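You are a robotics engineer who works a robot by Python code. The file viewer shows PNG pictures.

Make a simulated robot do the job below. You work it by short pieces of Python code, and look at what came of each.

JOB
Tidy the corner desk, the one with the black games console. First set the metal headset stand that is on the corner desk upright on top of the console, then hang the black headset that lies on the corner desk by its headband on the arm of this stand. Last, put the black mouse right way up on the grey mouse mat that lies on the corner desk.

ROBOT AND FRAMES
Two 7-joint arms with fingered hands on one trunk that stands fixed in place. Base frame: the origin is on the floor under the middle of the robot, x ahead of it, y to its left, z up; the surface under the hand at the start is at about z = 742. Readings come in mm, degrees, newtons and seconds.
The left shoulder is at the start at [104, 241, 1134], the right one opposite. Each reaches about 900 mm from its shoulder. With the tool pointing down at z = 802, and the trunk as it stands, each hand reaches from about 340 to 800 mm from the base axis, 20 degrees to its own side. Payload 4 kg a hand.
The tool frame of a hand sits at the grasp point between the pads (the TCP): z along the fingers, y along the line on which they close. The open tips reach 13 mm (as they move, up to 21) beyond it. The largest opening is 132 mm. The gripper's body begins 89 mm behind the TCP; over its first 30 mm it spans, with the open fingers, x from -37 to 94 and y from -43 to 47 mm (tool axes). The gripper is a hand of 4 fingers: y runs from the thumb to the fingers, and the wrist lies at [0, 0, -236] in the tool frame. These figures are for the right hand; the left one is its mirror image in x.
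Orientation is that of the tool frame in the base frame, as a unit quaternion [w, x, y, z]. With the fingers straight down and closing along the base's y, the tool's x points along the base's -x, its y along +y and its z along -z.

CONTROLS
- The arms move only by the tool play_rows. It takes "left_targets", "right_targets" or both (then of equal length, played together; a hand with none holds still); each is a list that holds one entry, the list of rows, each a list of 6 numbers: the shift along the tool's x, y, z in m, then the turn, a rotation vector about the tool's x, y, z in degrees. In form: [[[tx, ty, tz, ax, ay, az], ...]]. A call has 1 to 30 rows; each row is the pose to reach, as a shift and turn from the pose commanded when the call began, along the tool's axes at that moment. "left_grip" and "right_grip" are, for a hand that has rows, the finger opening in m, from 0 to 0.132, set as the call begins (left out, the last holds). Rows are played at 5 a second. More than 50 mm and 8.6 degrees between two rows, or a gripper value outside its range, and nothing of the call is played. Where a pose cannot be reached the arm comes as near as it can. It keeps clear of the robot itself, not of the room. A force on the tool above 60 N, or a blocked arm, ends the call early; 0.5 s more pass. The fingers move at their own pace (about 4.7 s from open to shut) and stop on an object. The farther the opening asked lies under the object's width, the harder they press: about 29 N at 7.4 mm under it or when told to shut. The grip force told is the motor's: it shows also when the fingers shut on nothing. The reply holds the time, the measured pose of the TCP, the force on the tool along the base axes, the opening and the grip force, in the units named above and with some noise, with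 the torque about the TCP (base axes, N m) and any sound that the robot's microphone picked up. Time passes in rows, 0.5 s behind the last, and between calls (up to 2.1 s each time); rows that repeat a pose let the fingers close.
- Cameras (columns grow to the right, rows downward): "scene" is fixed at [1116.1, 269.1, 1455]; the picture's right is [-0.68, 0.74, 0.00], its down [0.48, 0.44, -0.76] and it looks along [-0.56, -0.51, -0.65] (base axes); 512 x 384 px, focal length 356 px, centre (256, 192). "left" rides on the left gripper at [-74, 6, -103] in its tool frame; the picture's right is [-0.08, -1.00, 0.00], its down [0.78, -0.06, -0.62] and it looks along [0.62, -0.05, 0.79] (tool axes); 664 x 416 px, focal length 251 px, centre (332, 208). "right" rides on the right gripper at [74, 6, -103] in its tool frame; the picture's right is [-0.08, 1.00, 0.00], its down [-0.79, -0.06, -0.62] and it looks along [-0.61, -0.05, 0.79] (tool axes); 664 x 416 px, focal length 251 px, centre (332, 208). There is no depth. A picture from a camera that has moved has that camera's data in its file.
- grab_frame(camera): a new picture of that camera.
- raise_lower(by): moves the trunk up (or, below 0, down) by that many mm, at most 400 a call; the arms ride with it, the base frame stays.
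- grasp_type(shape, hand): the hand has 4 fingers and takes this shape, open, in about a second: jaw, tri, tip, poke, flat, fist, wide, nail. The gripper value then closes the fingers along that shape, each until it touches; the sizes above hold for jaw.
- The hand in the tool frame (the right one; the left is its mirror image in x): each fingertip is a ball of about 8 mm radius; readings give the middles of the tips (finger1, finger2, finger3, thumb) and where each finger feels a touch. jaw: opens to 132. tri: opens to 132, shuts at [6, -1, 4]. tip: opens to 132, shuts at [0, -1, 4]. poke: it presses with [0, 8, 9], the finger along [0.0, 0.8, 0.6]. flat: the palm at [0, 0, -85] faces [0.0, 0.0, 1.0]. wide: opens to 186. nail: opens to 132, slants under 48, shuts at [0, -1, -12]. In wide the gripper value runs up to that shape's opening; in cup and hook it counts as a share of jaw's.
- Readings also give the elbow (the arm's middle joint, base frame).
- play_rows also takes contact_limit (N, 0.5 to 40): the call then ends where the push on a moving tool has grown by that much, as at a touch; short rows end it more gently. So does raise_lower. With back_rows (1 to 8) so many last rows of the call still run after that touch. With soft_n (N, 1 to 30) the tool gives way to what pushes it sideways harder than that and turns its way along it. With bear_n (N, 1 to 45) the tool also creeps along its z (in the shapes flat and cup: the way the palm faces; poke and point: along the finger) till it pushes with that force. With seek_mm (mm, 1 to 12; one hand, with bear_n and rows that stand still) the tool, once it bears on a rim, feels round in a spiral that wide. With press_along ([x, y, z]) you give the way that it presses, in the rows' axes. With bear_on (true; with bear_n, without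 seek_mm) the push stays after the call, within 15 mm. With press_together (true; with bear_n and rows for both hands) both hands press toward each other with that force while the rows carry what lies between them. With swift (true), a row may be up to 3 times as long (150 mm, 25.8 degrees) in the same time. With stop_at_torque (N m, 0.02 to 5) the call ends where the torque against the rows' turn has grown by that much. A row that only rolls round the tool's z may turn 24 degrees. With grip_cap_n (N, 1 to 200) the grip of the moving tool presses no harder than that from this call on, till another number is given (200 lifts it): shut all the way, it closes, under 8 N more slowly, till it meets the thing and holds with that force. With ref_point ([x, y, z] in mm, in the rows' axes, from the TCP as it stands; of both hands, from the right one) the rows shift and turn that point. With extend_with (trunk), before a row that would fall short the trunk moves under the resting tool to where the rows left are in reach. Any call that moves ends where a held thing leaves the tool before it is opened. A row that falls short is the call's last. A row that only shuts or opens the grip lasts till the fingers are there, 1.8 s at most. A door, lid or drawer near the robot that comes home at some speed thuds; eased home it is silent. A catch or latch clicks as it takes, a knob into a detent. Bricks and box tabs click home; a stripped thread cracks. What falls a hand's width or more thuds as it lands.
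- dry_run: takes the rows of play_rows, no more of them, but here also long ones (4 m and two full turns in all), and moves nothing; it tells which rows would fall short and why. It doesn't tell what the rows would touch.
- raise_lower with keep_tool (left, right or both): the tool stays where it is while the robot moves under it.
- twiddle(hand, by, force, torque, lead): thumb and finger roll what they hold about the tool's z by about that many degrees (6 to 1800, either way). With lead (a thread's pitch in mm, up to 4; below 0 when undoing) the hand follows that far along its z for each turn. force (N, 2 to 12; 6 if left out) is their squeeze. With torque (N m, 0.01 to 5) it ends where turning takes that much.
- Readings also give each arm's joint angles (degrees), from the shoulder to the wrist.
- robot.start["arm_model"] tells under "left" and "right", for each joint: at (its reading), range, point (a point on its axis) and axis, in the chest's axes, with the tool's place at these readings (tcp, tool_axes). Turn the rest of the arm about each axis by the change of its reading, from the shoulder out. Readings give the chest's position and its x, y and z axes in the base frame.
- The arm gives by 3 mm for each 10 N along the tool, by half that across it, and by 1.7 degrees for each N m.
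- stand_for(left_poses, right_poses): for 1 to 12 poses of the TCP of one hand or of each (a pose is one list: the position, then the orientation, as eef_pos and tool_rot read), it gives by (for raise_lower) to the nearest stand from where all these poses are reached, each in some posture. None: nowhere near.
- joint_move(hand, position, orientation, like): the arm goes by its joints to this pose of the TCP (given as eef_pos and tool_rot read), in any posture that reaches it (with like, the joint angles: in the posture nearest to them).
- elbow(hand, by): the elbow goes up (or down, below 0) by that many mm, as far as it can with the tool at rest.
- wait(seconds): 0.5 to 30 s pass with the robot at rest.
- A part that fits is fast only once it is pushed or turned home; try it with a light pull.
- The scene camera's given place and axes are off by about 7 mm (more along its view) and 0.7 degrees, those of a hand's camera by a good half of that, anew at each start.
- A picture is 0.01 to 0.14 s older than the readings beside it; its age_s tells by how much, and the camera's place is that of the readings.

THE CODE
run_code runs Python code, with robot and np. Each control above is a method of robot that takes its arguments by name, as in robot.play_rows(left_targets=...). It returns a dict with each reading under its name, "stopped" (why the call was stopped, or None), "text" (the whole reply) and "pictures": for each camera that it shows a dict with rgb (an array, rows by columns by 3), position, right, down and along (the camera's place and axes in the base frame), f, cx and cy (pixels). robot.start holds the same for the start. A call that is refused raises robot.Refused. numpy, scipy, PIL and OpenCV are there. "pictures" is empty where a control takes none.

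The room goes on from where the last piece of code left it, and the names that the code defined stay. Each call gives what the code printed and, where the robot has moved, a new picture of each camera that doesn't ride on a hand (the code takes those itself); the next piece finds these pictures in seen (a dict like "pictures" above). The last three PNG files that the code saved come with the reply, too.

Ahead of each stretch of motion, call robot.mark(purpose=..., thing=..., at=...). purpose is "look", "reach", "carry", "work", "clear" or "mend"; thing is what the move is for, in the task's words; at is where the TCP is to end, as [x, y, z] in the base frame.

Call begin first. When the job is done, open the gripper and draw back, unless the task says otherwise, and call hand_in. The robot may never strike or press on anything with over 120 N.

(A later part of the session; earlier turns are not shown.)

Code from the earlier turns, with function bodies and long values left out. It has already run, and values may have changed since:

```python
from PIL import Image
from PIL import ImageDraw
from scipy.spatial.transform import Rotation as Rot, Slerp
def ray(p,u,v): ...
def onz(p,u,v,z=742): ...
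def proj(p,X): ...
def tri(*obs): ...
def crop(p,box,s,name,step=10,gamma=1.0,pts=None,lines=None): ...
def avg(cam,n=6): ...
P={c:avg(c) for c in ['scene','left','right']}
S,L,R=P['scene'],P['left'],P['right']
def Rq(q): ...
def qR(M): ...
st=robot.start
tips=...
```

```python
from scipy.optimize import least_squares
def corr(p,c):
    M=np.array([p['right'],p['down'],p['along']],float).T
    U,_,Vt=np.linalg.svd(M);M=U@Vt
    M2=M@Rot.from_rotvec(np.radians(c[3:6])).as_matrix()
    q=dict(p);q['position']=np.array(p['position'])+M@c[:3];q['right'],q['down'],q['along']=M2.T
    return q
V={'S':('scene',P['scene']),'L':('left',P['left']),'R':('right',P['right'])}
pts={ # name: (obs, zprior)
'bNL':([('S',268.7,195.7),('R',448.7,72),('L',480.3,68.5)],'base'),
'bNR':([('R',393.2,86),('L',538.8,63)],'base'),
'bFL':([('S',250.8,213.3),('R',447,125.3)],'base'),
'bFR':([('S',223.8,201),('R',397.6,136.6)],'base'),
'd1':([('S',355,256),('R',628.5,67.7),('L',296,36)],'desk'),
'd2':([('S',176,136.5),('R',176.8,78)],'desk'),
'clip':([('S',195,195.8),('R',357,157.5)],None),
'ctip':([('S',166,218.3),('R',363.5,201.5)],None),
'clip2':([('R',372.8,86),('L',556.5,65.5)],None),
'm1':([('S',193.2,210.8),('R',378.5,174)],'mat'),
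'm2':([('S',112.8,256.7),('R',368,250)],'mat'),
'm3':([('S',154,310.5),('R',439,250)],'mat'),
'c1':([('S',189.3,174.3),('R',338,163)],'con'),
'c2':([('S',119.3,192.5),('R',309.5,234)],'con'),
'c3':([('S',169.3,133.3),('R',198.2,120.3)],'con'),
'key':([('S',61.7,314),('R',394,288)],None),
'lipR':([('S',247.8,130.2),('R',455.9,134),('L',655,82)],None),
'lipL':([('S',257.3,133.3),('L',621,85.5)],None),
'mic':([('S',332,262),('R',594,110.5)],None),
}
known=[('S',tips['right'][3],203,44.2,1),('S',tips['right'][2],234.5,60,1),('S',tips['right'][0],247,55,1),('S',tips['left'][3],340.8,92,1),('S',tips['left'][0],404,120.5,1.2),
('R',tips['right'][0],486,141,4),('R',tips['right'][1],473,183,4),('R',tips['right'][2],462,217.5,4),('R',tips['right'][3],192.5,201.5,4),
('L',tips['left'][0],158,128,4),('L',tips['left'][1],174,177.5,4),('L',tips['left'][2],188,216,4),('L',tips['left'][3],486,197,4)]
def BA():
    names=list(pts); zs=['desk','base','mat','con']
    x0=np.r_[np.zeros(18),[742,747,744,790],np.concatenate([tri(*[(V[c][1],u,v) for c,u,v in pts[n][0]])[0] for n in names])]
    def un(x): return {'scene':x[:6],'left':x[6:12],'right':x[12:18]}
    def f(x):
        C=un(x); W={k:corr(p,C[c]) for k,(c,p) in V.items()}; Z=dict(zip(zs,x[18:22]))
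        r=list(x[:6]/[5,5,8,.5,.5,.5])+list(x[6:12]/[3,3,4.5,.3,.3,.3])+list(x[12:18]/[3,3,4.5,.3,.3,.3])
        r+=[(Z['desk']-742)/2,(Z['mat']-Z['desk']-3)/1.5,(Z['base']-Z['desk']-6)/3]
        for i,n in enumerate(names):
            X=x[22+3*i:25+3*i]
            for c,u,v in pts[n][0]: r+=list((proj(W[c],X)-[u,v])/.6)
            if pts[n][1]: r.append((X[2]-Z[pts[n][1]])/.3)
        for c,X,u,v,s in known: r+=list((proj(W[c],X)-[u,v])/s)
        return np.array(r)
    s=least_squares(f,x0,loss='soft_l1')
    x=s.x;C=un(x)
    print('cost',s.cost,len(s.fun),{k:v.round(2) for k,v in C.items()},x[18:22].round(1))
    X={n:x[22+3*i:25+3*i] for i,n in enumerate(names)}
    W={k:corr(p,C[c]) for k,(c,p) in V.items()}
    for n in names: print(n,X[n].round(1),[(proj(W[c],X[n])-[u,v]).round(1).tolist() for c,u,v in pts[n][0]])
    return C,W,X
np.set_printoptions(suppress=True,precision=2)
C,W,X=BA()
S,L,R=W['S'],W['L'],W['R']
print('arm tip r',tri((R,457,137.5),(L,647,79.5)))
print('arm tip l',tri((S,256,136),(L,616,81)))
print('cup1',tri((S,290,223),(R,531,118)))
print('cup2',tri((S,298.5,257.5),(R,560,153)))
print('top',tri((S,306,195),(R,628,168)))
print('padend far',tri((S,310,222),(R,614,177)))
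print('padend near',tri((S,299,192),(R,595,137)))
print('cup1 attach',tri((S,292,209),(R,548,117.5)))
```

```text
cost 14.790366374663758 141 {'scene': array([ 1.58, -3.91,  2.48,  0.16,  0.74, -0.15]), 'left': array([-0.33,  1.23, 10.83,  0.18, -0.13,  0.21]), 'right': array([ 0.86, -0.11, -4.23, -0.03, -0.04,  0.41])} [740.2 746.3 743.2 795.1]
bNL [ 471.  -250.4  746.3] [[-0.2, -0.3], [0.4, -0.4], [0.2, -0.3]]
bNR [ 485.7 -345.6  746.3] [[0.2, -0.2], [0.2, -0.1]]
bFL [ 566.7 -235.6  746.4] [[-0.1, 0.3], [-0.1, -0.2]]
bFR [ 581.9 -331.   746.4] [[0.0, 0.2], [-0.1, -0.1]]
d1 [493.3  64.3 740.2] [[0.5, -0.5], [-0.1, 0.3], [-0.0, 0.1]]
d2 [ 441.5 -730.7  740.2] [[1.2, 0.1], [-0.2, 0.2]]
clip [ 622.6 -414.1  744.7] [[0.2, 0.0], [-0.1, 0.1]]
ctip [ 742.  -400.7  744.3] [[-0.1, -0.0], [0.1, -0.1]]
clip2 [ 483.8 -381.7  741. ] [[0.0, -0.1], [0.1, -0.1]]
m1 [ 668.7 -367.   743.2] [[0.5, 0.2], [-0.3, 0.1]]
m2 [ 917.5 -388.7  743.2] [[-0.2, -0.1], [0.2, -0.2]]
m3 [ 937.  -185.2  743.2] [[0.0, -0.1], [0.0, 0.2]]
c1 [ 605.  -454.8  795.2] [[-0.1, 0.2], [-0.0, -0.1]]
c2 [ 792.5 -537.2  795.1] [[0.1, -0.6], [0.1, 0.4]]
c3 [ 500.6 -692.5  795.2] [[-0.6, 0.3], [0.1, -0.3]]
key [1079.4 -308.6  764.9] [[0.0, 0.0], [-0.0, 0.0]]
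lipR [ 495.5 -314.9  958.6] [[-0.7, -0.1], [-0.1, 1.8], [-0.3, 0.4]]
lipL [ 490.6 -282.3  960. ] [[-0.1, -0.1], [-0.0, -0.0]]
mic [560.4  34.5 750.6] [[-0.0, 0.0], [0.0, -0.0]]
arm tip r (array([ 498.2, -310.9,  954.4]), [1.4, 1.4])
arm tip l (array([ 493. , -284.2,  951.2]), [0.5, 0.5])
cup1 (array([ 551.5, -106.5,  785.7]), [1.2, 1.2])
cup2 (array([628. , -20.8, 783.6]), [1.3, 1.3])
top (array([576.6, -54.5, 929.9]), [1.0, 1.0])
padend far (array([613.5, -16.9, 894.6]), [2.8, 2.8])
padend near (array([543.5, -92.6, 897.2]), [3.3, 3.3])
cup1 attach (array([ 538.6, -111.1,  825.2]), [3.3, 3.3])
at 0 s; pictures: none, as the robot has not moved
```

```python
def Rdown(yaw,tilt=0,tdir=0):
    a=np.radians(yaw); y=np.array([np.cos(a),np.sin(a),0]); z=np.array([0,0,-1.]); M=np.array([np.cross(y,z),y,z]).T
    t=np.radians(tdir); ax=np.array([np.sin(t),-np.cos(t),0])   # fingers lean toward tdir
    return Rot.from_rotvec(ax*np.radians(tilt)).as_matrix()@M
print(Rdown(90,20,0).round(2))
for n,u,v,z in [('wheel',190.5,312,775),('front',181,310,765),('fl',177,321.5,765),('fr',187.5,303.3,765),('rear',226,329,755),('dome',210,323.5,758),('lsidef',177.5,324,752),('lsider',195,331.5,752)]: print(n,onz(S,u,v,z))
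print('mat',[onz(S,u,v,743) for u,v in[(193.2,210.8),(112.8,256.7),(154,310.5),(240,251.5)]])
print('monitor TR',tri((S,61,92),(R,324,263.5)),'BR',tri((S,99.5,199.5),(R,325,263.5)))
print('post',[onz(R,u,v,746.3) for u,v in[(416,125.5),(417,124.7),(427.5,123)]],[onz(S,u,v,746.3) for u,v in [(235.5,203.7),(241.3,206.5),(243,204.7)]])
print('posttop',[onz(S,u,v,952) for u,v in [(233.3,144.8),(240.5,147.6),(242.5,146),(235,142.7)]])
def sf(h,poses):
    r=robot.stand_for(**{h+'_poses':[[float(x) for x in p]+qR(M) for p,M in poses]}); print(r['text'])
sf('right',[((540,-289,948),Rdown(99))])
sf('right',[((655,-619,1003),Rdown(66))])
sf('right',[((620,-580,1003),Rdown(66)),((620,-580,1060),Rdown(66)),((615,-578,1060),Rdown(156))])
sf('right',[((577,-54,928),Rdown(138))])
sf('left',[((865,-45,760),Rdown(30))])
sf('left',[((865,-45,760),Rdown(210))])
sf('right',[((865,-45,760),Rdown(30))])
```

```text
[[-0.94  0.    0.34]
 [ 0.    1.    0.  ]
 [-0.34  0.   -0.94]]
wheel [ 895.21 -105.26  775.  ]
front [ 902.72 -129.47  765.  ]
fl [ 925.36 -114.51  765.  ]
fr [ 882.81 -131.86  765.  ]
rear [864.32 -31.02 755.  ]
dome [879.49 -63.5  758.  ]
lsidef [ 924.75 -116.34  752.  ]
lsider [910.76 -76.05 752.  ]
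mat [array([ 668.77, -368.98,  743.  ]), array([ 917.23, -388.08,  743.  ]), array([ 937.16, -185.19,  743.  ]), array([ 686.67, -162.46,  743.  ])]
monitor TR (array([ 777.5, -540.6, 1019.7]), [104.9, 104.9]) BR (array([ 861.7, -505.9,  830. ]), [0.2, 0.2])
post [array([ 562.2 , -296.32,  746.3 ]), array([ 560.76, -294.55,  746.3 ]), array([ 559.11, -274.41,  746.3 ])] [array([ 565.97, -297.68,  746.3 ]), array([ 563.14, -276.56,  746.3 ]), array([ 554.07, -278.32,  746.3 ])]
posttop [array([ 565.95, -297.97,  952.  ]), array([ 562.7 , -275.18,  952.  ]), array([ 553.79, -276.61,  952.  ]), array([ 555.78, -301.83,  952.  ])]
by: 0.0
by: None
by: -100.0
by: 0.0
by: None
by: None
by: None
at 0 s; pictures: scene
```

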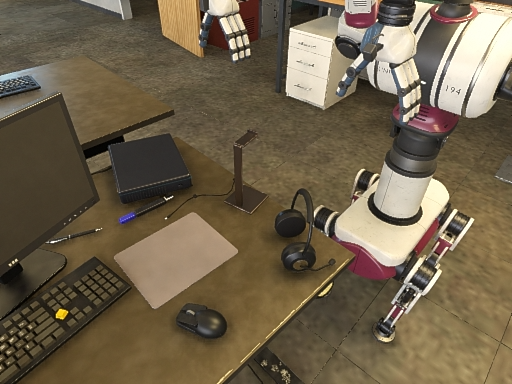

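```python
AM=robot.start['arm_model']
def fk(h,q,chest):
    m=AM[h]; Rm=np.eye(3); t=np.zeros(3); js=[]
    for i in range(7):
        p=np.array(m['point'][i]);a=np.array(m['axis'][i]);a=a/np.linalg.norm(a)
        js.append(Rm@p+t)
        Ri=Rot.from_rotvec(a*np.radians(q[i]-m['at'][i])).as_matrix()
        t=t+Rm@(p-Ri@p);Rm=Rm@Ri
    cp,cA=chest
    return cp+cA@(Rm@np.array(m['tcp'])+t),cA@Rm@np.array(m['tool_axes']).T,[cp+cA@j for j in js]
def chest_of(r): return np.array(r['chest position']),np.array(r['chest axes']).T
ch0=chest_of(st)
for h in['left','right']:
    p,M,js=fk(h,st[h+'_joint angles'],ch0);print(p,M.round(2),np.array(js))
    print(np.linalg.norm(js[3]-js[1]),np.linalg.norm(js[5]-js[3]))
for e in [2,10,20,30,40,60]:
    q=list(st['right_joint angles']);q[3]=e;js=fk('right',q,ch0)[2];print(e,np.linalg.norm(js[5]-js[1]))
def sfv(h,poses):
    r=robot.stand_for(**{h+'_poses':[[float(x) for x in p]+qR(M) for p,M in poses]}); return r.get('by')
for t in [0,10,15,20,25,30,35,40,50]:
    print(t,'mouseL',sfv('left',[((882,-72,757),Rdown(22,t,-22))]),sfv('left',[((882,-72,757),Rdown(22,t,-68))]),'mouseR',sfv('right',[((882,-72,757),Rdown(22,t,15))]),
     'matL',sfv('left',[((800,-270,760),Rdown(22,t,-36))]),sfv('left',[((800,-270,760),Rdown(22,t,-68))]),
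     'con',sfv('right',[((650,-617,1005),Rdown(66,t,-24)),((650,-617,1040),Rdown(66,t,-24))]),sfv('right',[((630,-595,1005),Rdown(66,t,-24)),((630,-595,1040),Rdown(66,t,-24))]))
```

```text
[ 460.4     2.67 1136.32] [[-1. -0.  0.]
 [-0.  1. -0.]
 [-0. -0. -1.]] [[ 103.92  170.39 1134.01]
 [ 103.95  241.39 1134.01]
 [ 175.95  268.36 1202.53]
 [ 353.86  302.59 1363.26]
 [ 402.84  210.27 1380.04]
 [ 460.27    2.74 1372.6 ]
 [ 460.35    2.72 1317.66]]
344.6043753184121 318.3038238464254
[ 445.75 -454.67 1131.62] [[-1.  0. -0.]
 [ 0.  1.  0.]
 [ 0.  0. -1.]] [[ 103.79 -170.01 1134.01]
 [ 103.76 -241.01 1134.01]
 [ 161.66 -211.07 1213.77]
 [ 311.38 -167.92 1399.04]
 [ 367.83 -257.38 1404.76]
 [ 445.96 -454.67 1368.01]
 [ 445.94 -454.65 1313.  ]]
344.51173276009104 318.2743102235439
2 660.9345423579823
10 662.7688710986023
20 660.5289095942795
30 653.270189632844
40 641.0481897435074
60 602.125463546751
0 mouseL None None mouseR None matL None None con None -100.0
10 mouseL None None mouseR None matL None None con -100.0 -100.0
15 mouseL None None mouseR None matL None None con -100.0 -100.0
20 mouseL None None mouseR None matL None None con -100.0 -100.0
25 mouseL None None mouseR -100.0 matL None None con -100.0 -100.0
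30 mouseL None None mouseR -100.0 matL None None con -100.0 0.0
35 mouseL None None mouseR -100.0 matL None None con -100.0 0.0
40 mouseL -100.0 None mouseR -100.0 matL None None con 0.0 0.0
50 mouseL -100.0 None mouseR -100.0 matL None None con 0.0 0.0
at 0 s; pictures: scene
```

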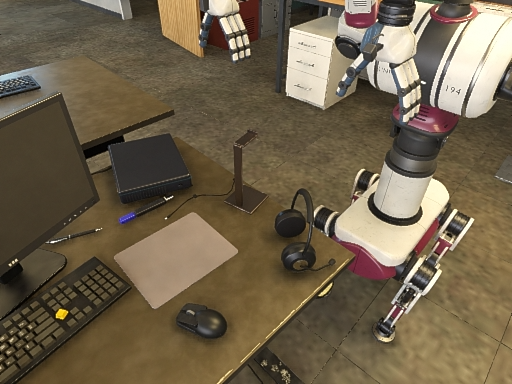

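```python
import time
t0=time.time()
sh0=np.array([150,-241,1030.])
B=[]
for az,el in [(0,0),(0,-35),(-45,-20),(20,-20),(0,-60),(-20,15)]:
    d=np.array([np.cos(np.radians(az))*np.cos(np.radians(el)),np.sin(np.radians(az))*np.cos(np.radians(el)),np.sin(np.radians(el))])
    M=Rdown(90+az,20,az); lo,hi=600,800; last=None
    for _ in range(6):
        m=(lo+hi)/2; w=sh0+d*m; b=sfv('right',[(w+M[:,2]*236,M)])
        if b is None: hi=m
        else: lo=m;last=b
    B.append(sh0+d*lo);print(az,el,lo,last,B[-1],time.time()-t0)
s=least_squares(lambda x:[np.linalg.norm(b-[x[0],-241,x[1]])-x[2] for b in B],[150,1030,660]);print(s.x,s.fun)
```

```text
0 0 656.25 -100.0 [ 806.25 -241.   1030.  ] 0.8800754547119141
0 -35 653.125 -100.0 [ 685.01 -241.    655.38] 1.7139463424682617
-45 -20 646.875 -100.0 [ 579.82 -670.82  808.76] 2.591249704360962
20 -20 653.125 -100.0 [726.72 -31.09 806.62] 3.463353395462036
0 -60 643.75 -100.0 [ 471.88 -241.    472.5 ] 4.460259199142456
-20 15 653.125 -100.0 [ 742.82 -456.77 1199.04] 5.451874017715454
[ 179.16 1027.24  627.19] [-0.09  0.63 -0.28 -0.64  0.05  0.34]
at 0 s; pictures: scene
```

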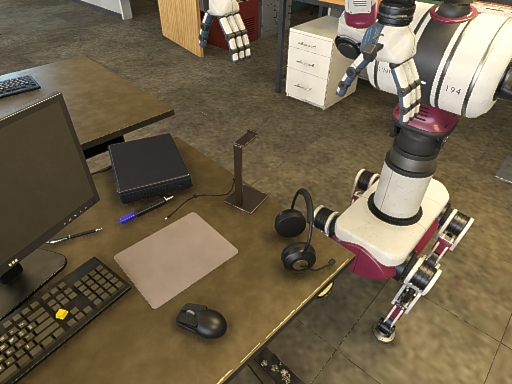

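```python
def chest_est(by):
    k=-by/100; th=np.radians(12.1+11.5*k)
    A=Rot.from_rotvec([0,th,0]).as_matrix(); sh=np.array([104+75*k,0,1134-107*k])
    return sh-A@[20,0,0],A
def ik(h,p,M,q0,chest,w=0.02):
    rg=np.array(AM[h]['range']); q0=np.clip(q0,rg[:,0]+.1,rg[:,1]-.1)
    def f(q):
        pp,MM,_=fk(h,q,chest)
        mg=np.minimum(q-rg[:,0],rg[:,1]-q)
        return np.r_[pp-p,200*Rot.from_matrix(MM@M.T).as_rotvec(),w*(q-q0),0.1*np.maximum(0,15-mg)]
    s=least_squares(f,q0,bounds=(rg[:,0],rg[:,1]));q=s.x
    return q,np.linalg.norm(s.fun[:6]),np.minimum(q-rg[:,0],rg[:,1]-q).min()
def chk(h,seq,q):
    for n,p,M,ch in seq:
        q,e,m=ik(h,np.array(p,float),M,np.array(q,float),ch);print(n,q.round(0),'err %.1f margin %.0f'%(e,m),'elbow',fk(h,q,ch)[2][3].round(0))
    return q
for by in [-60,-100]:
  ce=chest_est(by)
  q=chk('right',[('over',(540,-289,1100),Rdown(99),ch0),('over2',(540,-289,1100+by),Rdown(99),ce),('grasp',(540,-289,948),Rdown(99),ce),('lift',(545,-295,1030),Rdown(99),ce),
  ('mid',(590,-450,1035),Rdown(82),ce),('con',(630,-595,1030),Rdown(66),ce),('con',(630,-595,1003),Rdown(66),ce),('up',(630,-595,1050),Rdown(66),ce),('mid',(600,-330,1040),Rdown(100),ce),
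  ('hs',(577,-54,1000),Rdown(138),ce),('hs',(577,-54,928),Rdown(138),ce),('mid',(560,-330,1040),Rdown(150),ce),('pre',(540,-560,1040),Rdown(156),ce),('hang',(620,-590,1040),Rdown(156),ce),
  ('mid',(700,-300,1000),Rdown(180),ce),('mouse',(882,-72,757),Rdown(202,12,15),chest_est(-149))],st['right_joint angles'])
```

```text
over [ 166.  -20.  -29.   97. -150.   70.   49.] err 0.0 margin 3 elbow [ 271. -140. 1418.]
over2 [ 170.  -23.  -38.   99. -144.   79.   40.] err 26.8 margin 0 elbow [ 327. -124. 1341.]
grasp [ 170.  -23.  -29.  113. -140.   57.   39.] err 4.9 margin 0 elbow [ 328. -121. 1338.]
lift [ 170.  -23.  -38.  101. -143.   76.   40.] err 20.5 margin 0 elbow [ 327. -124. 1341.]
mid [ 158.  -10.  -55.   85. -141.   78.   44.] err 0.0 margin 12 elbow [ 389. -207. 1315.]
con [ 145.   15.  -60.   48. -142.   89.   62.] err 0.0 margin 22 elbow [ 421. -356. 1248.]
con [ 144.   14.  -59.   52. -141.   85.   60.] err 0.0 margin 23 elbow [ 426. -351. 1243.]
up [ 146.   16.  -60.   44. -142.   92.   63.] err 0.0 margin 22 elbow [ 417. -361. 1250.]
mid [ 167.  -19.  -38.   92. -146.   74.   42.] err 0.1 margin 3 elbow [ 345. -150. 1338.]
hs [ 170.  -20.    8.   83. -164.   72.   53.] err 30.4 margin 0 elbow [ 330. -117. 1335.]
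hs [ 170.  -21.   12.   96. -164.   54.   53.] err 9.1 margin 0 elbow [ 329. -113. 1334.]
mid [ 170.  -23.  -42.  101. -143.   74.  -14.] err 0.5 margin 0 elbow [ 326. -126. 1342.]
pre [ 157.    3.  -63.   80. -144.   78.  -40.] err 0.0 margin 13 elbow [ 387. -284. 1315.]
hang [ 147.   13.  -60.   51. -142.   89.  -30.] err 0.0 margin 22 elbow [ 416. -346. 1260.]
mid [ 154.  -12.  -31.   69. -150.   75.  -24.] err 0.0 margin 11 elbow [ 408. -186. 1290.]
mouse [ 140.  -21.  -18.   42. -152.   60.  -18.] err 0.0 margin 2 elbow [ 528. -125. 1063.]
over [ 166.  -20.  -29.   97. -150.   70.   49.] err 0.0 margin 3 elbow [ 271. -140. 1418.]
over2 [ 170.  -23.  -46.   99. -140.   86.   33.] err 53.7 margin 0 elbow [ 376. -127. 1286.]
grasp [ 170.  -23.  -41.  107. -139.   75.   32.] err 44.4 margin 0 elbow [ 377. -125. 1284.]
lift [ 170.  -23.  -50.   94. -141.   92.   33.] err 51.4 margin 0 elbow [ 375. -129. 1287.]
mid [ 159.  -15.  -69.   87. -134.   88.   36.] err 0.0 margin 8 elbow [ 424. -179. 1261.]
con [ 150.   11.  -72.   51. -133.   95.   55.] err 0.0 margin 20 elbow [ 449. -337. 1217.]
con [ 149.   10.  -72.   56. -132.   91.   53.] err 0.0 margin 21 elbow [ 456. -330. 1212.]
up [ 151.   13.  -73.   47. -134.   98.   57.] err 0.0 margin 17 elbow [ 444. -345. 1221.]
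mid [ 170.  -23.  -50.   90. -141.   86.   35.] err 10.4 margin 0 elbow [ 375. -129. 1287.]
hs [ 170.  -21.    6.   69. -164.   90.   55.] err 71.1 margin 0 elbow [ 380. -113. 1276.]
hs [ 170.  -21.    9.   84. -164.   72.   53.] err 57.3 margin 0 elbow [ 381. -116. 1277.]
mid [ 170.  -23.  -54.   94. -140.   90.  -21.] err 28.9 margin 0 elbow [ 374. -130. 1288.]
pre [ 158.   -2.  -78.   81. -135.   89.  -50.] err 0.0 margin 12 elbow [ 430. -261. 1262.]
hang [ 151.   10.  -75.   54. -132.   96.  -37.] err 0.0 margin 19 elbow [ 448. -327. 1224.]
mid [ 162.  -18.  -40.   74. -142.   81.  -31.] err 0.0 margin 5 elbow [ 418. -155. 1260.]
mouse [ 140.  -21.  -18.   42. -152.   60.  -18.] err 0.0 margin 2 elbow [ 528. -124. 1063.]
at 0 s; pictures: none, as the robot has not moved
```

```python
cur={h:(np.array(st[h+'_eef_pos'],float),Rq(st[h+'_tool_rot'])) for h in['left','right']}
def rows_for(h,poses):
    p0,M0=cur[h]
    return [[[float(x) for x in np.r_[M0.T@(np.array(p,float)-p0)/1000,np.degrees(Rot.from_matrix(M0.T@M).as_rotvec())]] for p,M in poses]]
def dry(h,poses):
    try:
        r=robot.dry_run(**{h+'_targets':rows_for(h,poses)});print(r['text']);return r
    except robot.Refused as e: print('refused',e)
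seq=[('over',(540,-289,1020),Rdown(99)),('grasp',(540,-289,948),Rdown(99)),('lift',(545,-295,1030),Rdown(99)),
  ('mid',(590,-450,1035),Rdown(82)),('con',(625,-590,1030),Rdown(66)),('con',(625,-590,1003),Rdown(66)),('up',(625,-590,1050),Rdown(66)),('mid',(600,-330,1040),Rdown(100)),
  ('hs',(577,-54,1000),Rdown(138)),('hs',(577,-54,928),Rdown(138)),('mid',(560,-330,1040),Rdown(150)),('pre',(540,-560,1040),Rdown(156)),('hang',(620,-588,1040),Rdown(156))]
r=dry('right',[(p,M) for n,p,M in seq])
q=chk('right',[s+(ch0,) for s in seq],st['right_joint angles'])
```

```text
right hand would fall short: row 9, 10, 11 (row 9: the arm would meet the robot's body; short by 84.0 mm and 11.0 degrees; another posture of the arm reaches the last pose; with extend_with the robot looks for a place from which the rows are in reach)
right fingertips at the last pose, as now bent (base frame): [[543.0, -579.0, 1035.0], [552.0, -558.0, 1035.0], [562.0, -537.0, 1035.0], [689.0, -618.0, 1036.0]]
over [ 162.  -16.  -23.  104. -150.   57.   49.] err 0.0 margin 7 elbow [ 294. -156. 1408.]
grasp [ 156.  -12.  -18.  107. -151.   45.   50.] err 0.0 margin 11 elbow [ 324. -179. 1391.]
lift [ 162.  -15.  -23.  102. -152.   58.   51.] err 0.0 margin 8 elbow [ 294. -164. 1411.]
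mid [ 148.   -1.  -41.   79. -150.   68.   55.] err 0.0 margin 14 elbow [ 359. -252. 1365.]
con [ 132.   20.  -46.   40. -149.   84.   69.] err 0.0 margin 15 elbow [ 388. -378. 1273.]
con [ 131.   19.  -46.   43. -148.   80.   68.] err 0.0 margin 16 elbow [ 392. -375. 1267.]
up [ 133.   20.  -47.   37. -149.   87.   70.] err 0.0 margin 15 elbow [ 385. -381. 1275.]
mid [ 154.  -11.  -30.   86. -151.   66.   49.] err 0.0 margin 12 elbow [ 336. -188. 1383.]
hs [ 159.  -23.    6.   88. -162.   57.   50.] err 0.1 margin 0 elbow [ 299. -104. 1383.]
hs [ 152.  -23.    7.   90. -163.   48.   51.] err 0.1 margin 0 elbow [ 328. -103. 1356.]
mid [ 160.  -12.  -28.   96. -153.   61.   -3.] err 0.0 margin 10 elbow [ 308. -185. 1406.]
pre [ 148.    9.  -50.   76. -150.   70.  -31.] err 0.0 margin 14 elbow [ 352. -317. 1360.]
hang [ 134.   19.  -47.   42. -149.   84.  -21.] err 0.0 margin 15 elbow [ 385. -373. 1283.]
at 0 s; pictures: scene
```

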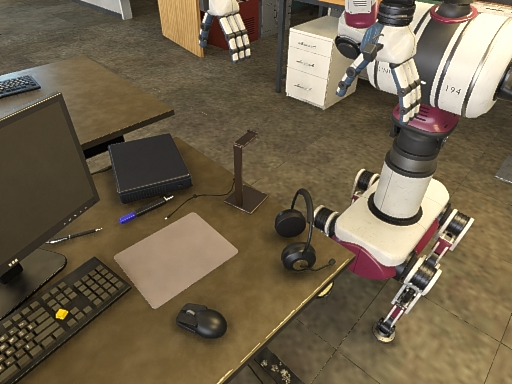

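```python
def dry2(rp,lp):
    try:
        r=robot.dry_run(right_targets=rows_for('right',rp),left_targets=rows_for('left',[lp]*len(rp)));print(r['text'].split('\nleft fingertips')[0].split('\nright fingertips')[0]);return r
    except robot.Refused as e: print('refused',e)
LP=((430,330,1130),Rdown(110))
for lean,ad in [(0,156),(0,138),(10,138),(20,138),(20,120)]:
    seq=[('over',(540,-289,1020),Rdown(99)),('grasp',(540,-289,948),Rdown(99)),('lift',(545,-295,1030),Rdown(99)),
  ('con',(628,-593,1025),Rdown(ad-90)),('con',(628,-593,1003),Rdown(ad-90)),('up',(625,-590,1045),Rdown(ad-90)),('mid',(600,-330,1040),Rdown(100)),
  ('hs',(565,-70,990),Rdown(138,lean,48)),('hs',(577,-54,928),Rdown(138,lean,48)),('hs',(577,-70,980),Rdown(138,lean,48)),('mid',(560,-330,1040),Rdown(ad,lean,ad-90)),('pre',(560,-530,1040),Rdown(ad,lean,ad-90)),('hang',(622,-588,1040),Rdown(ad,lean,ad-90))]
    print(lean,ad);r=dry2([(p,M) for n,p,M in seq],LP)
    q=chk('right',[s+(ch0,) for s in seq[3:]],st['right_joint angles'])
print(r['text'])
```

```text
0 156
right hand would fall short: row 8, 9, 10, 11 (row 8: the arm would meet the robot's body; short by 66.0 mm and 9.0 degrees; another posture of the arm reaches the last pose; with extend_with the robot looks for a place from which the rows are in reach)
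con [ 126.   17.  -62.   38. -132.   88.   65.] err 0.0 margin 27 elbow [ 402. -369. 1250.]
con [ 125.   17.  -61.   41. -131.   86.   64.] err 0.0 margin 29 elbow [ 406. -365. 1243.]
up [ 128.   17.  -62.   38. -132.   90.   65.] err 0.0 margin 25 elbow [ 399. -367. 1260.]
mid [ 153.  -12.  -30.   86. -150.   66.   48.] err 0.0 margin 11 elbow [ 337. -185. 1381.]
hs [ 161.  -23.    5.   93. -160.   54.   47.] err 0.1 margin 0 elbow [ 293. -104. 1388.]
hs [ 152.  -23.    7.   90. -163.   48.   51.] err 0.1 margin 0 elbow [ 328. -103. 1356.]
hs [ 158.  -23.    5.   90. -160.   54.   47.] err 0.1 margin 0 elbow [ 305. -105. 1378.]
mid [ 160.  -12.  -28.   96. -153.   61.   -9.] err 0.0 margin 10 elbow [ 308. -184. 1405.]
pre [ 147.    6.  -47.   76. -150.   70.  -27.] err 0.0 margin 14 elbow [ 357. -299. 1360.]
hang [ 133.   19.  -47.   41. -149.   85.  -21.] err 0.0 margin 15 elbow [ 386. -375. 1280.]
0 138
right hand would fall short: row 8, 9, 10, 11 (row 8: the arm would meet the robot's body; short by 67.0 mm and 9.0 degrees; another posture of the arm reaches the last pose; with extend_with the robot looks for a place from which the rows are in reach)
con [ 125.   17.  -63.   38. -130.   89.   83.] err 0.1 margin 26 elbow [ 403. -368. 1248.]
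con [ 124.   16.  -62.   41. -129.   86.   82.] err 0.0 margin 29 elbow [ 407. -364. 1241.]
up [ 127.   17.  -64.   38. -131.   91.   83.] err 0.0 margin 24 elbow [ 400. -366. 1258.]
mid [ 153.  -12.  -30.   86. -150.   66.   48.] err 0.0 margin 11 elbow [ 337. -186. 1382.]
hs [ 161.  -23.    5.   93. -160.   54.   47.] err 0.1 margin 0 elbow [ 293. -104. 1388.]
hs [ 152.  -23.    7.   90. -163.   48.   51.] err 0.1 margin 0 elbow [ 328. -103. 1356.]
hs [ 158.  -23.    5.   90. -160.   54.   47.] err 0.1 margin 0 elbow [ 305. -105. 1378.]
mid [ 160.  -12.  -28.   96. -152.   61.    9.] err 0.0 margin 10 elbow [ 309. -183. 1405.]
pre [ 147.    6.  -47.   76. -150.   70.   -9.] err 0.0 margin 14 elbow [ 357. -299. 1360.]
hang [ 133.   19.  -47.   41. -149.   85.   -3.] err 0.0 margin 15 elbow [ 386. -375. 1280.]
10 138
every row is in reach
con [ 125.   17.  -63.   38. -130.   89.   83.] err 0.1 margin 26 elbow [ 403. -368. 1248.]
con [ 124.   16.  -62.   41. -129.   86.   82.] err 0.0 margin 29 elbow [ 407. -364. 1241.]
up [ 127.   17.  -64.   38. -131.   91.   83.] err 0.0 margin 24 elbow [ 400. -366. 1258.]
mid [ 153.  -12.  -30.   86. -150.   66.   48.] err 0.0 margin 11 elbow [ 337. -186. 1382.]
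hs [ 165.  -18.    8.  102. -154.   42.   40.] err 0.0 margin 5 elbow [ 281. -132. 1409.]
hs [ 156.  -19.    9.  100. -154.   35.   41.] err 0.0 margin 4 elbow [ 319. -124. 1376.]
hs [ 162.  -18.    7.   99. -155.   42.   40.] err 0.0 margin 5 elbow [ 294. -132. 1400.]
mid [ 163.   -8.  -28.  101. -144.   57.    0.] err 0.0 margin 7 elbow [ 295. -207. 1419.]
pre [ 153.   13.  -43.   78. -149.   68.  -12.] err 0.0 margin 15 elbow [ 330. -337. 1375.]
hang [ 138.   24.  -41.   44. -149.   82.   -5.] err 0.0 margin 15 elbow [ 365. -398. 1293.]
20 138
every row is in reach
con [ 125.   17.  -63.   38. -130.   89.   83.] err 0.1 margin 26 elbow [ 403. -368. 1248.]
con [ 124.   16.  -62.   41. -129.   86.   82.] err 0.0 margin 29 elbow [ 407. -364. 1241.]
up [ 127.   17.  -64.   38. -131.   91.   83.] err 0.0 margin 24 elbow [ 400. -366. 1258.]
mid [ 153.  -12.  -30.   86. -150.   66.   48.] err 0.0 margin 11 elbow [ 337. -186. 1382.]
hs [ 166.   -9.   12.  110. -150.   29.   33.] err 0.0 margin 4 elbow [ 279. -179. 1424.]
hs [ 157.  -10.   14.  108. -150.   21.   32.] err 0.0 margin 13 elbow [ 323. -174. 1391.]
hs [ 163.  -10.   11.  108. -150.   28.   32.] err 0.0 margin 7 elbow [ 292. -178. 1416.]
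mid [ 164.   -6.  -31.  106. -133.   56.  -12.] err 0.0 margin 6 elbow [ 289. -223. 1424.]
pre [ 155.   17.  -43.   79. -143.   68.  -18.] err 0.0 margin 15 elbow [ 315. -363. 1377.]
hang [ 140.   28.  -40.   47. -142.   82.  -10.] err 0.0 margin 22 elbow [ 351. -417. 1296.]
20 120
every row is in reach
con [ 125.   17.  -65.   38. -128.   89.  101.] err 0.1 margin 26 elbow [ 404. -367. 1246.]
con [ 124.   16.  -64.   41. -128.   87.   99.] err 0.0 margin 28 elbow [ 408. -363. 1240.]
up [ 127.   17.  -65.   38. -129.   91.  101.] err 0.0 margin 24 elbow [ 401. -366. 1256.]
mid [ 153.  -12.  -30.   86. -150.   66.   49.] err 0.0 margin 11 elbow [ 336. -186. 1382.]
hs [ 166.   -9.   12.  110. -150.   29.   33.] err 0.0 margin 4 elbow [ 279. -179. 1424.]
hs [ 157.  -10.   14.  108. -150.   21.   32.] err 0.0 margin 13 elbow [ 323. -174. 1391.]
hs [ 163.  -10.   11.  108. -150.   28.   32.] err 0.0 margin 7 elbow [ 292. -178. 1416.]
mid [ 166.  -10.  -31.  110. -129.   50.    2.] err 0.0 margin 4 elbow [ 279. -199. 1428.]
pre [ 156.   12.  -47.   86. -136.   62.   -7.] err 0.0 margin 14 elbow [ 317. -335. 1388.]
hang [ 143.   22.  -46.   58. -137.   72.    2.] err 0.0 margin 27 elbow [ 351. -389. 1323.]
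every row is in reach
left fingertips at the last pose, as now bent (base frame): [[425.0, 407.0, 1125.0], [403.0, 399.0, 1125.0], [382.0, 391.0, 1125.0], [455.0, 258.0, 1126.0]]
right fingertips at the last pose, as now bent (base frame): [[568.0, -534.0, 1028.0], [587.0, -523.0, 1036.0], [605.0, -512.0, 1043.0], [661.0, -652.0, 1036.0]]
at 0 s; pictures: scene
```

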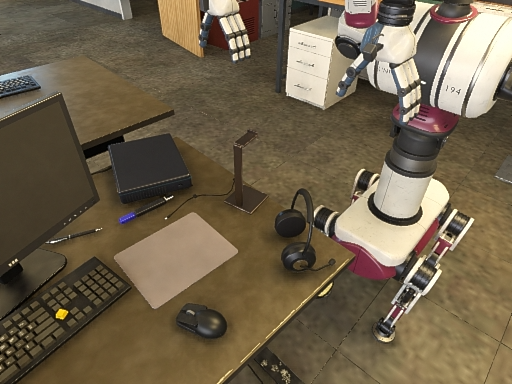

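```python
for lean,ad in [(20,135),(30,135)]:
    seq=[('over',(540,-289,1020),Rdown(99)),('grasp',(540,-289,948),Rdown(99)),('lift',(545,-295,1030),Rdown(99)),
  ('con',(632,-595,1025),Rdown(ad-90)),('con',(632,-595,1003),Rdown(ad-90)),('up',(625,-590,1045),Rdown(ad-90)),('mid',(600,-330,1040),Rdown(100)),
  ('hs',(545,-90,985),Rdown(138,lean,48)),('hs',(560,-73,925),Rdown(138,lean,48)),('hs',(560,-80,980),Rdown(138,lean,48)),('mid',(540,-330,1040),Rdown(ad,lean,ad-90)),('pre',(540,-535,1040),Rdown(ad,lean,ad-90)),('hang',(610,-607,1030),Rdown(ad,lean,ad-90)),('hang',(585,-625,1050),Rdown(ad,lean,ad-90))]
    print(lean,ad);r=dry2([(p,M) for n,p,M in seq],LP);r=dry2([(p,M) for n,p,M in seq],cur['left'])
    q=chk('right',[s+(ch0,) for s in seq[3:]],st['right_joint angles'])
# stand wire model
def stand_lines(c,ang,z0,H=212,tip=31.5,post=(-27,-38),aw=13.7,pw=11,at=7):
    a=np.radians(ang);u=np.array([np.cos(a),np.sin(a),0]);v=np.array([-u[1],u[0],0]);o=np.array([c[0],c[1],z0])
    def box(u0,u1,w,za,zb):
        k=[(u0,-w),(u1,-w),(u1,w),(u0,w),(u0,-w)];Ls=[[o+u*i+v*j+[0,0,z] for i,j in k] for z in(za,zb)]
        return Ls+[[o+u*i+v*j+[0,0,za],o+u*i+v*j+[0,0,zb]] for i,j in k[:4]]
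    return box(-48.3,48.3,48.3,0,6)+box(post[0],post[1],pw,6,H)+box(post[1],tip,aw,H-at,H)+box(tip,tip+3,16.5,H-at,H+8)
SL=stand_lines((526.3,-290.7),188.9,740.2)
crop(S,(215,120,275,220),10,'a.png',gamma=.7,lines=SL)
crop(L,(470,0,664,110),7,'c.png',gamma=.7,lines=SL)
```

```text
20 135
every row is in reach
every row is in reach
con [ 125.   19.  -63.   34. -130.   90.   87.] err 0.1 margin 25 elbow [ 402. -376. 1242.]
con [ 123.   18.  -62.   37. -129.   87.   86.] err 0.0 margin 28 elbow [ 406. -371. 1236.]
up [ 127.   17.  -64.   38. -131.   91.   86.] err 0.0 margin 24 elbow [ 400. -366. 1258.]
mid [ 153.  -12.  -30.   86. -150.   66.   48.] err 0.0 margin 11 elbow [ 337. -186. 1382.]
hs [ 168.   -7.   11.  115. -150.   26.   29.] err 0.0 margin 2 elbow [ 270. -195. 1432.]
hs [ 158.   -7.   13.  113. -149.   18.   29.] err 0.0 margin 12 elbow [ 319. -191. 1398.]
hs [ 165.   -8.   11.  112. -150.   27.   31.] err 0.0 margin 5 elbow [ 282. -187. 1424.]
mid [ 165.   -9.  -34.  111. -129.   56.  -14.] err 0.0 margin 5 elbow [ 281. -205. 1427.]
pre [ 155.   15.  -48.   84. -138.   68.  -21.] err 0.0 margin 15 elbow [ 315. -350. 1383.]
hang [ 139.   28.  -45.   48. -138.   81.  -11.] err 0.0 margin 26 elbow [ 352. -420. 1292.]
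hang [ 142.   29.  -47.   48. -139.   83.  -13.] err 0.0 margin 25 elbow [ 338. -429. 1303.]
30 135
right hand would fall short: row 11, 12, 13 (row 11: joint 1, 5 at its end (1 is at the shoulder); short by 168.0 mm and 3.0 degrees; another posture of the arm reaches the last pose; with extend_with the robot looks for a place from which the rows are in reach)
right hand would fall short: row 11, 12, 13 (row 11: joint 1, 5 at its end (1 is at the shoulder); short by 162.0 mm and 2.0 degrees; another posture of the arm reaches the last pose; with extend_with the robot looks for a place from which the rows are in reach)
con [ 125.   19.  -63.   34. -130.   90.   87.] err 0.1 margin 25 elbow [ 402. -376. 1242.]
con [ 123.   18.  -62.   37. -129.   87.   86.] err 0.0 margin 28 elbow [ 406. -371. 1236.]
up [ 127.   17.  -64.   38. -131.   91.   86.] err 0.0 margin 24 elbow [ 400. -366. 1258.]
mid [ 153.  -12.  -30.   86. -150.   66.   48.] err 0.0 margin 11 elbow [ 337. -186. 1382.]
hs [ 166.    6.   16.  122. -150.   12.   23.] err 0.0 margin 4 elbow [ 278. -271. 1429.]
hs [ 155.    7.   20.  120. -149.    3.   20.] err 0.0 margin 15 elbow [ 334. -274. 1388.]
hs [ 164.    5.   17.  119. -149.   12.   23.] err 0.0 margin 6 elbow [ 291. -261. 1423.]
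mid [ 165.   -6.  -37.  115. -117.   59.  -27.] err 0.0 margin 5 elbow [ 281. -222. 1429.]
pre [ 155.   18.  -51.   85. -129.   72.  -29.] err 0.0 margin 15 elbow [ 311. -369. 1378.]
hang [ 139.   31.  -47.   49. -128.   83.  -17.] err 0.0 margin 31 elbow [ 344. -435. 1287.]
hang [ 142.   32.  -49.   49. -129.   86.  -18.] err 0.0 margin 28 elbow [ 329. -444. 1297.]
at 0 s; pictures: scene, a.png, c.png
```

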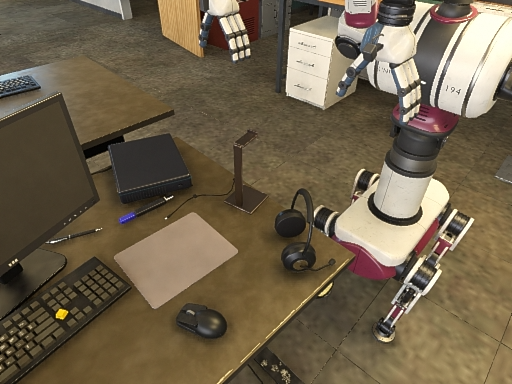

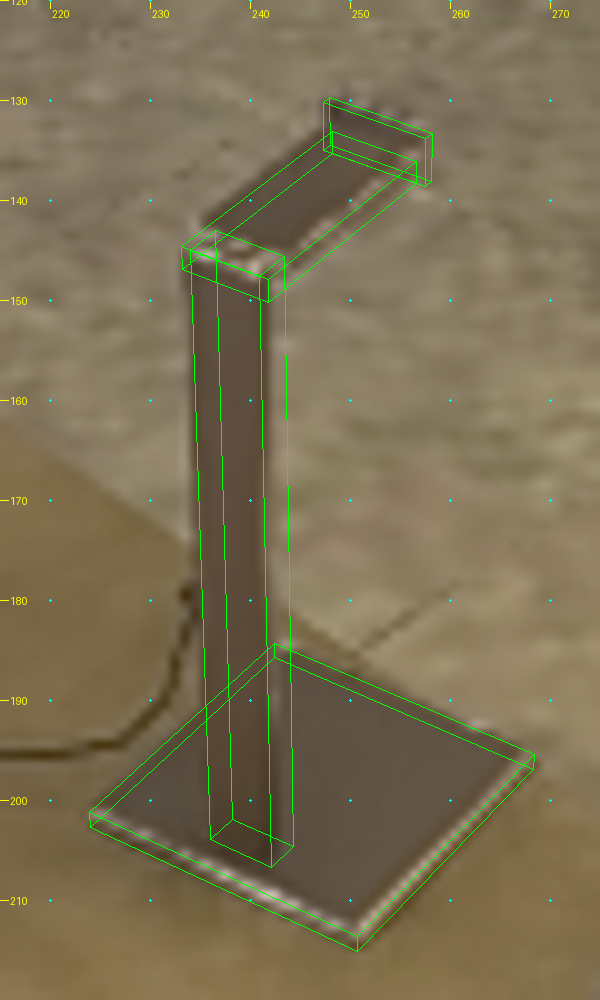

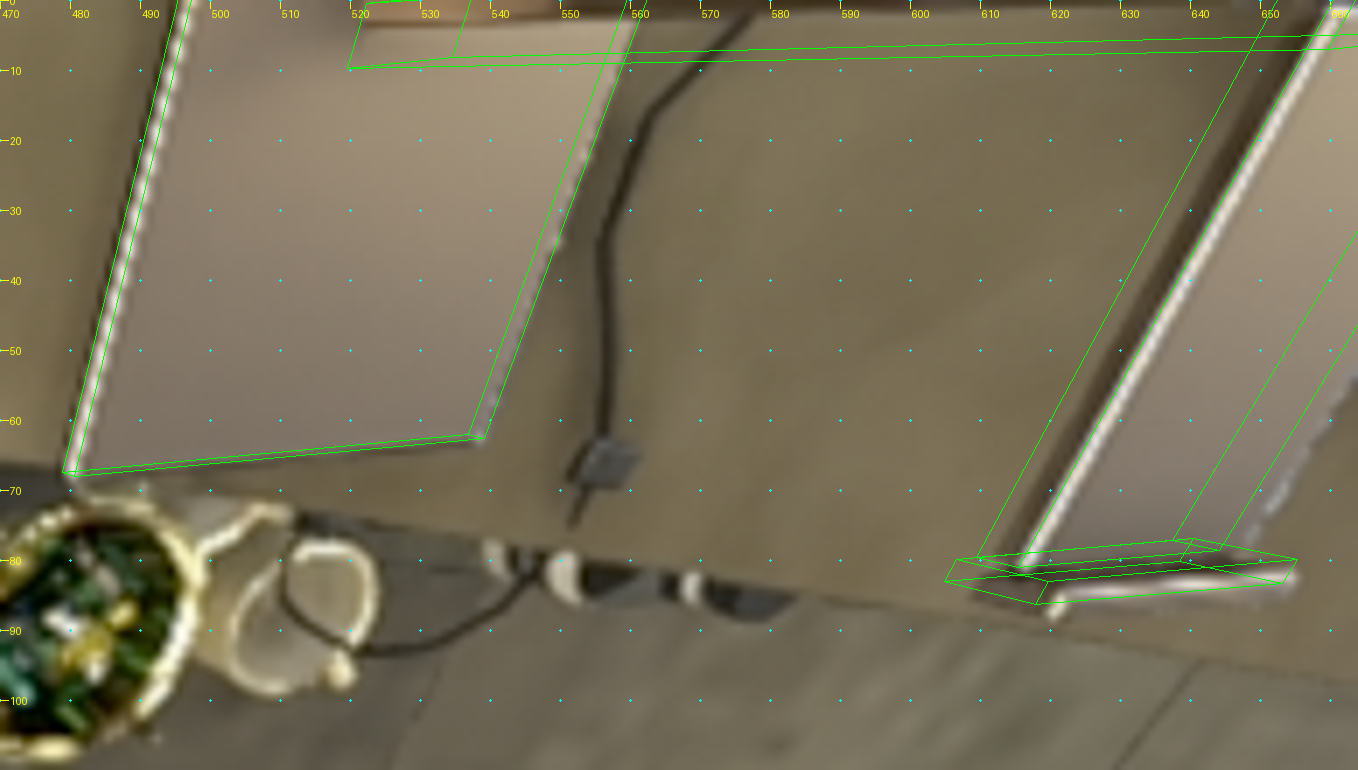

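```python
from scipy.ndimage import gaussian_filter1d
def plan(h,wps,step=36,astep=7,blend=15,start=None):
    ps=[start or cur[h]]+[(np.array(p,float),M) for p,M in wps]
    D=[];Q=[]
    for (p0,M0),(p1,M1) in zip(ps[:-1],ps[1:]):
        rv=Rot.from_matrix(M0.T@M1).as_rotvec()
        n=max(2,int(max(np.linalg.norm(p1-p0),np.degrees(np.linalg.norm(rv))*step/astep)))
        for i in range(n): D.append(p0+(p1-p0)*i/n);Q.append(Rot.from_matrix(M0@Rot.from_rotvec(rv*i/n).as_matrix()).as_quat())
    D.append(ps[-1][0]);Q.append(Rot.from_matrix(ps[-1][1]).as_quat())
    for i in range(1,len(Q)):
        if Q[i]@Q[i-1]<0: Q[i]=-Q[i]
    A=np.c_[np.array(D),np.array(Q)];N=len(A)
    if blend and len(wps)>1:
        k=min(N-1,4*blend);A=gaussian_filter1d(np.pad(A,((k,k),(0,0)),mode='reflect',reflect_type='odd'),min(blend,k/4),axis=0)[k:-k]
    n=1
    while True:
        w=np.array([min(1,(i+.7)/2.5,(n-i-.5)/3) for i in range(n)])
        if w.sum()*step>=N-1: break
        n+=1
    idx=np.round(np.cumsum(w)/w.sum()*(N-1)).astype(int)
    return [(A[i,:3],Rot.from_quat(A[i,3:]).as_matrix()) for i in idx]
def show(r,h='right'):
    print('t',r['clock'],'stopped',r['stopped'],{k[len(h)+1:]:v for k,v in r.items() if k.startswith(h+'_')},{k:v for k,v in r.items() if not k.startswith(('left_','right_')) and k not in('text','pictures','clock','stopped')})
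def play(h,poses,grip=None,**kw):
    global last
    a={h+'_targets':rows_for(h,poses)}
    if grip is not None: a[h+'_grip']=grip/1000
    r=robot.play_rows(**a,**kw);last=r
    pm=np.array(r[h+'_eef_pos'],float)
    if r['stopped'] or np.linalg.norm(pm-poses[-1][0])>6: cur[h]=(pm,Rq(r[h+'_tool_rot']));print('cur from measurement')
    else: cur[h]=(np.array(poses[-1][0],float),poses[-1][1])
    show(r,h);return r
pp=plan('right',[((530,-295,1035),Rdown(99)),((533,-290,995),Rdown(99))])
print(len(pp));dry('right',pp)
robot.mark(purpose='reach',thing='metal headset stand',at=[533,-290,948])
r=play('right',pp,grip=64)
P['r1']=avg('right');R1=corr(P['r1'],C['right'])
SL=stand_lines((526.3,-290.7),188.9,740.2,H=213,tip=32.5,post=(-33,-38),aw=14,at=5)
crop(R1,(0,0,664,416),2,'a.png',step=50)
crop(R1,(240,30,430,260),5,'b.png',gamma=.8,lines=SL)
```

```text
10
every row is in reach
right fingertips at the last pose, as now bent (base frame): [[499.0, -220.0, 991.0], [522.0, -217.0, 991.0], [544.0, -213.0, 991.0], [545.0, -364.0, 992.0]]
t 2.8 stopped None {'eef_pos': [532.1, -290.0, 994.5], 'tool_rot': [0.001, -0.078, 0.997, 0.001], 'contact_force': [0.2, -0.3, 0.3], 'wrist_torque': [0.0, 0.02, -0.01], 'width': 63.2, 'grip_force': 0.1, 'shape': 'jaw', 'fingertips': [[23.4, 40.4, 4.3], [0.3, 39.5, 5.6], [-22.6, 40.2, 4.8], [0.7, -40.4, 3.4]], 'joint angles': [160.9, -16.2, -22.6, 107.1, -147.8, 52.3, 47.6], 'elbow': [301.6, -156.3, 1401.8]} {"right joints allow a turn about the tool's z of": [0.0, -230.0], 'trunk travel left (down, up)': [-149.0, 202.0], 'chest position': [84.3, 0.2, 1138.1], 'chest axes': [[0.9778, 0.0, -0.2096], [0.0, 1.0, 0.0], [0.2096, 0.0, 0.9778]]}
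at 3 s; pictures: scene, a.png, b.png
```

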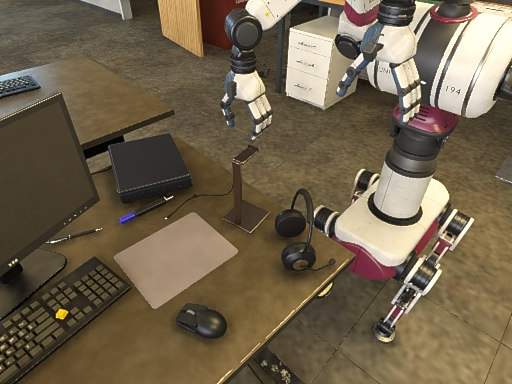

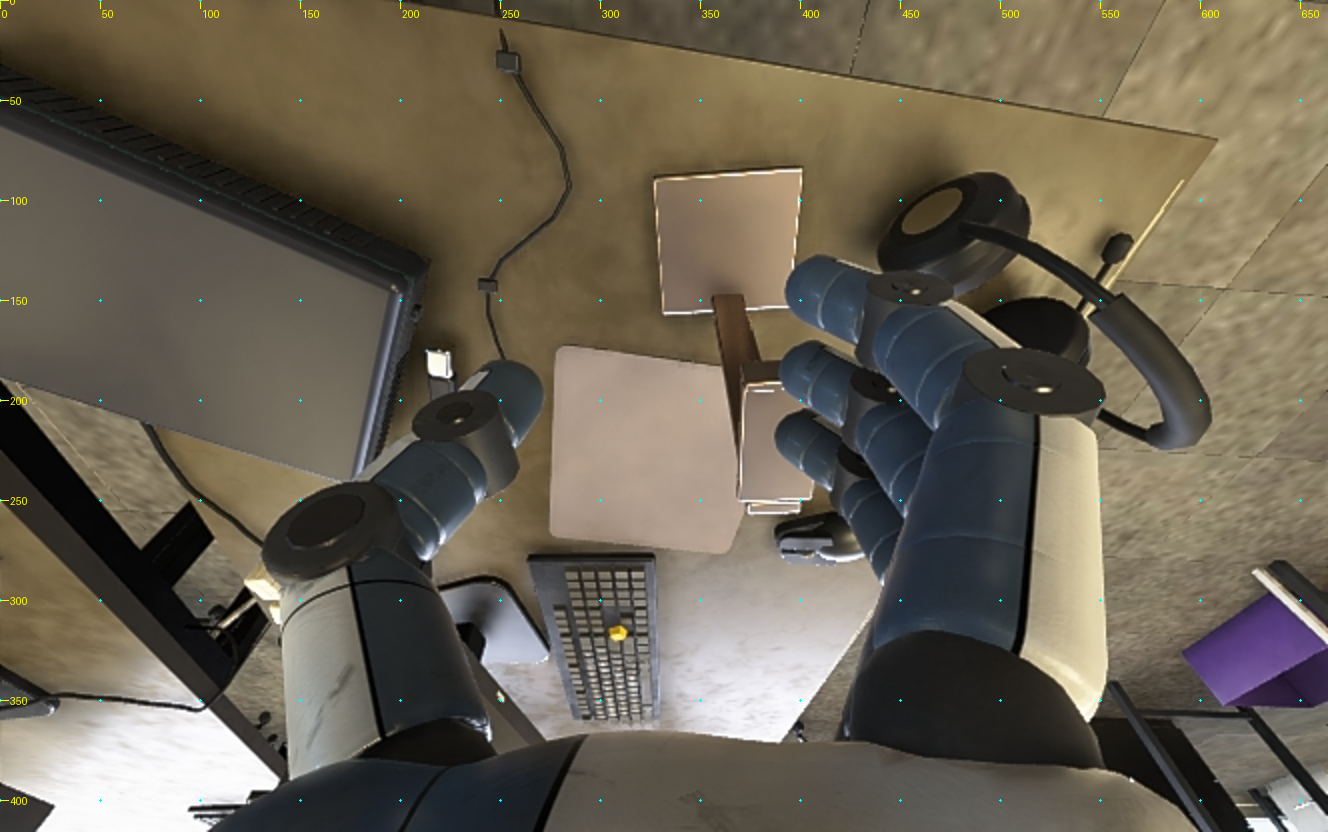

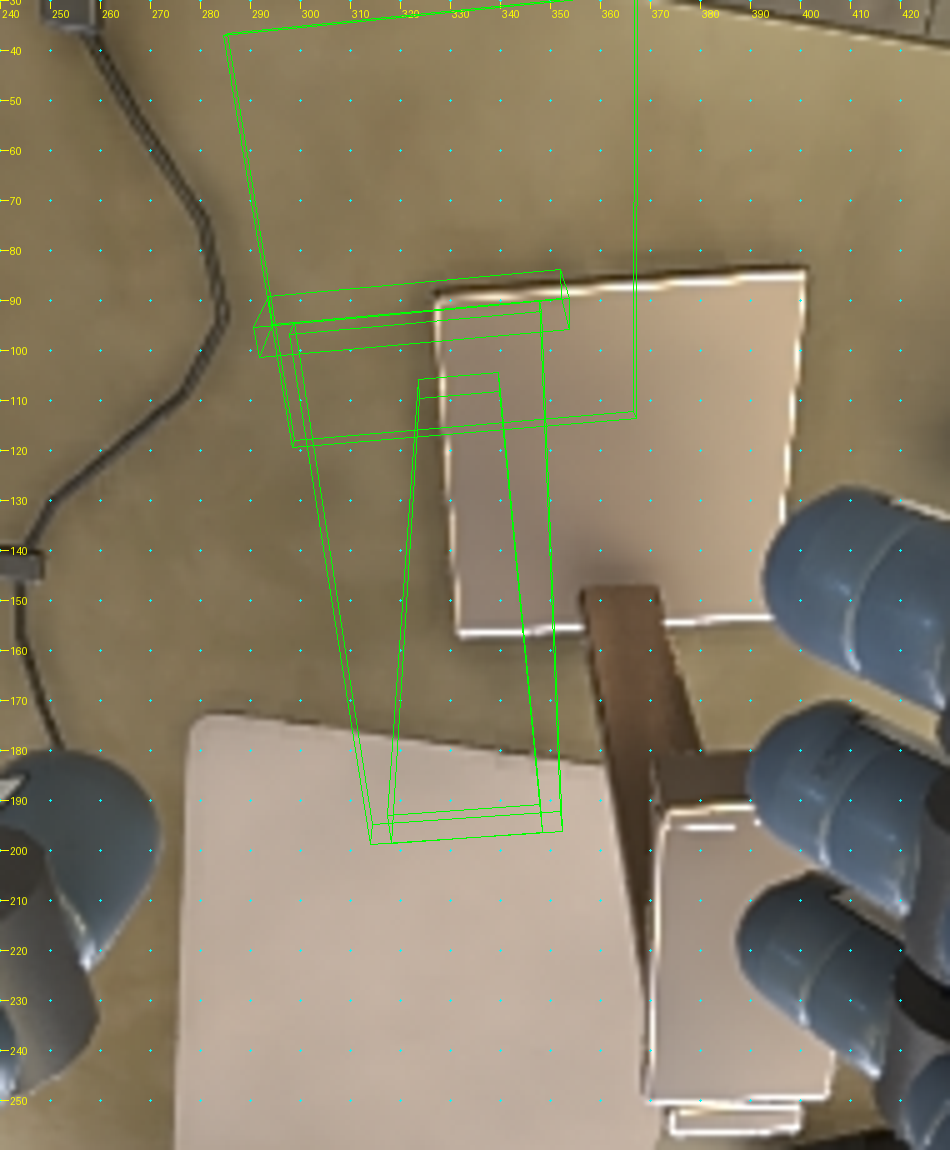

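```python
print(r['text'])
P['s1']=avg('scene');S1=corr(P['s1'],C['scene'])
crop(S1,(205,105,285,240),8,'a.png',gamma=.7)
crop(R1,(310,70,450,290),5.5,'b.png',gamma=.8)
crop(R1,(425,55,625,240),6,'c.png',gamma=.6)
```

```text
clock: 2.8
left_eef_pos: [461.5, 3.0, 1136.1]
left_tool_rot: [0.001, 0.0, 1.0, 0.0]
left_contact_force: [0.7, 0.4, 0.0]
left_wrist_torque: [-0.02, 0.0, -0.02]
left_width: 131.8
left_grip_force: 0.1
left_shape: jaw
left_fingertips: [[-23.1, 74.0, 5.3], [0.5, 73.9, 4.9], [23.6, 73.9, 4.5], [0.2, -76.1, 3.9]]
left_joint angles: [145.8, 15.2, 77.9, 95.1, 131.7, 88.0, -15.4]
left_elbow: [354.6, 300.7, 1363.5]
right_eef_pos: [532.1, -290.0, 994.5]
right_tool_rot: [0.001, -0.078, 0.997, 0.001]
right_contact_force: [0.2, -0.3, 0.3]
right_wrist_torque: [0.0, 0.02, -0.01]
right_width: 63.2
right_grip_force: 0.1
right_shape: jaw
right_fingertips: [[23.4, 40.4, 4.3], [0.3, 39.5, 5.6], [-22.6, 40.2, 4.8], [0.7, -40.4, 3.4]]
right_joint angles: [160.9, -16.2, -22.6, 107.1, -147.8, 52.3, 47.6]
right_elbow: [301.6, -156.3, 1401.8]
right joints allow a turn about the tool's z of: [0.0, -230.0]
trunk travel left (down, up): [-149.0, 202.0]
chest position: [84.3, 0.2, 1138.1]
chest axes: [[0.9778, 0.0, -0.2096], [0.0, 1.0, 0.0], [0.2096, 0.0, 0.9778]]
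at 3 s; pictures: a.png, b.png, c.png
```

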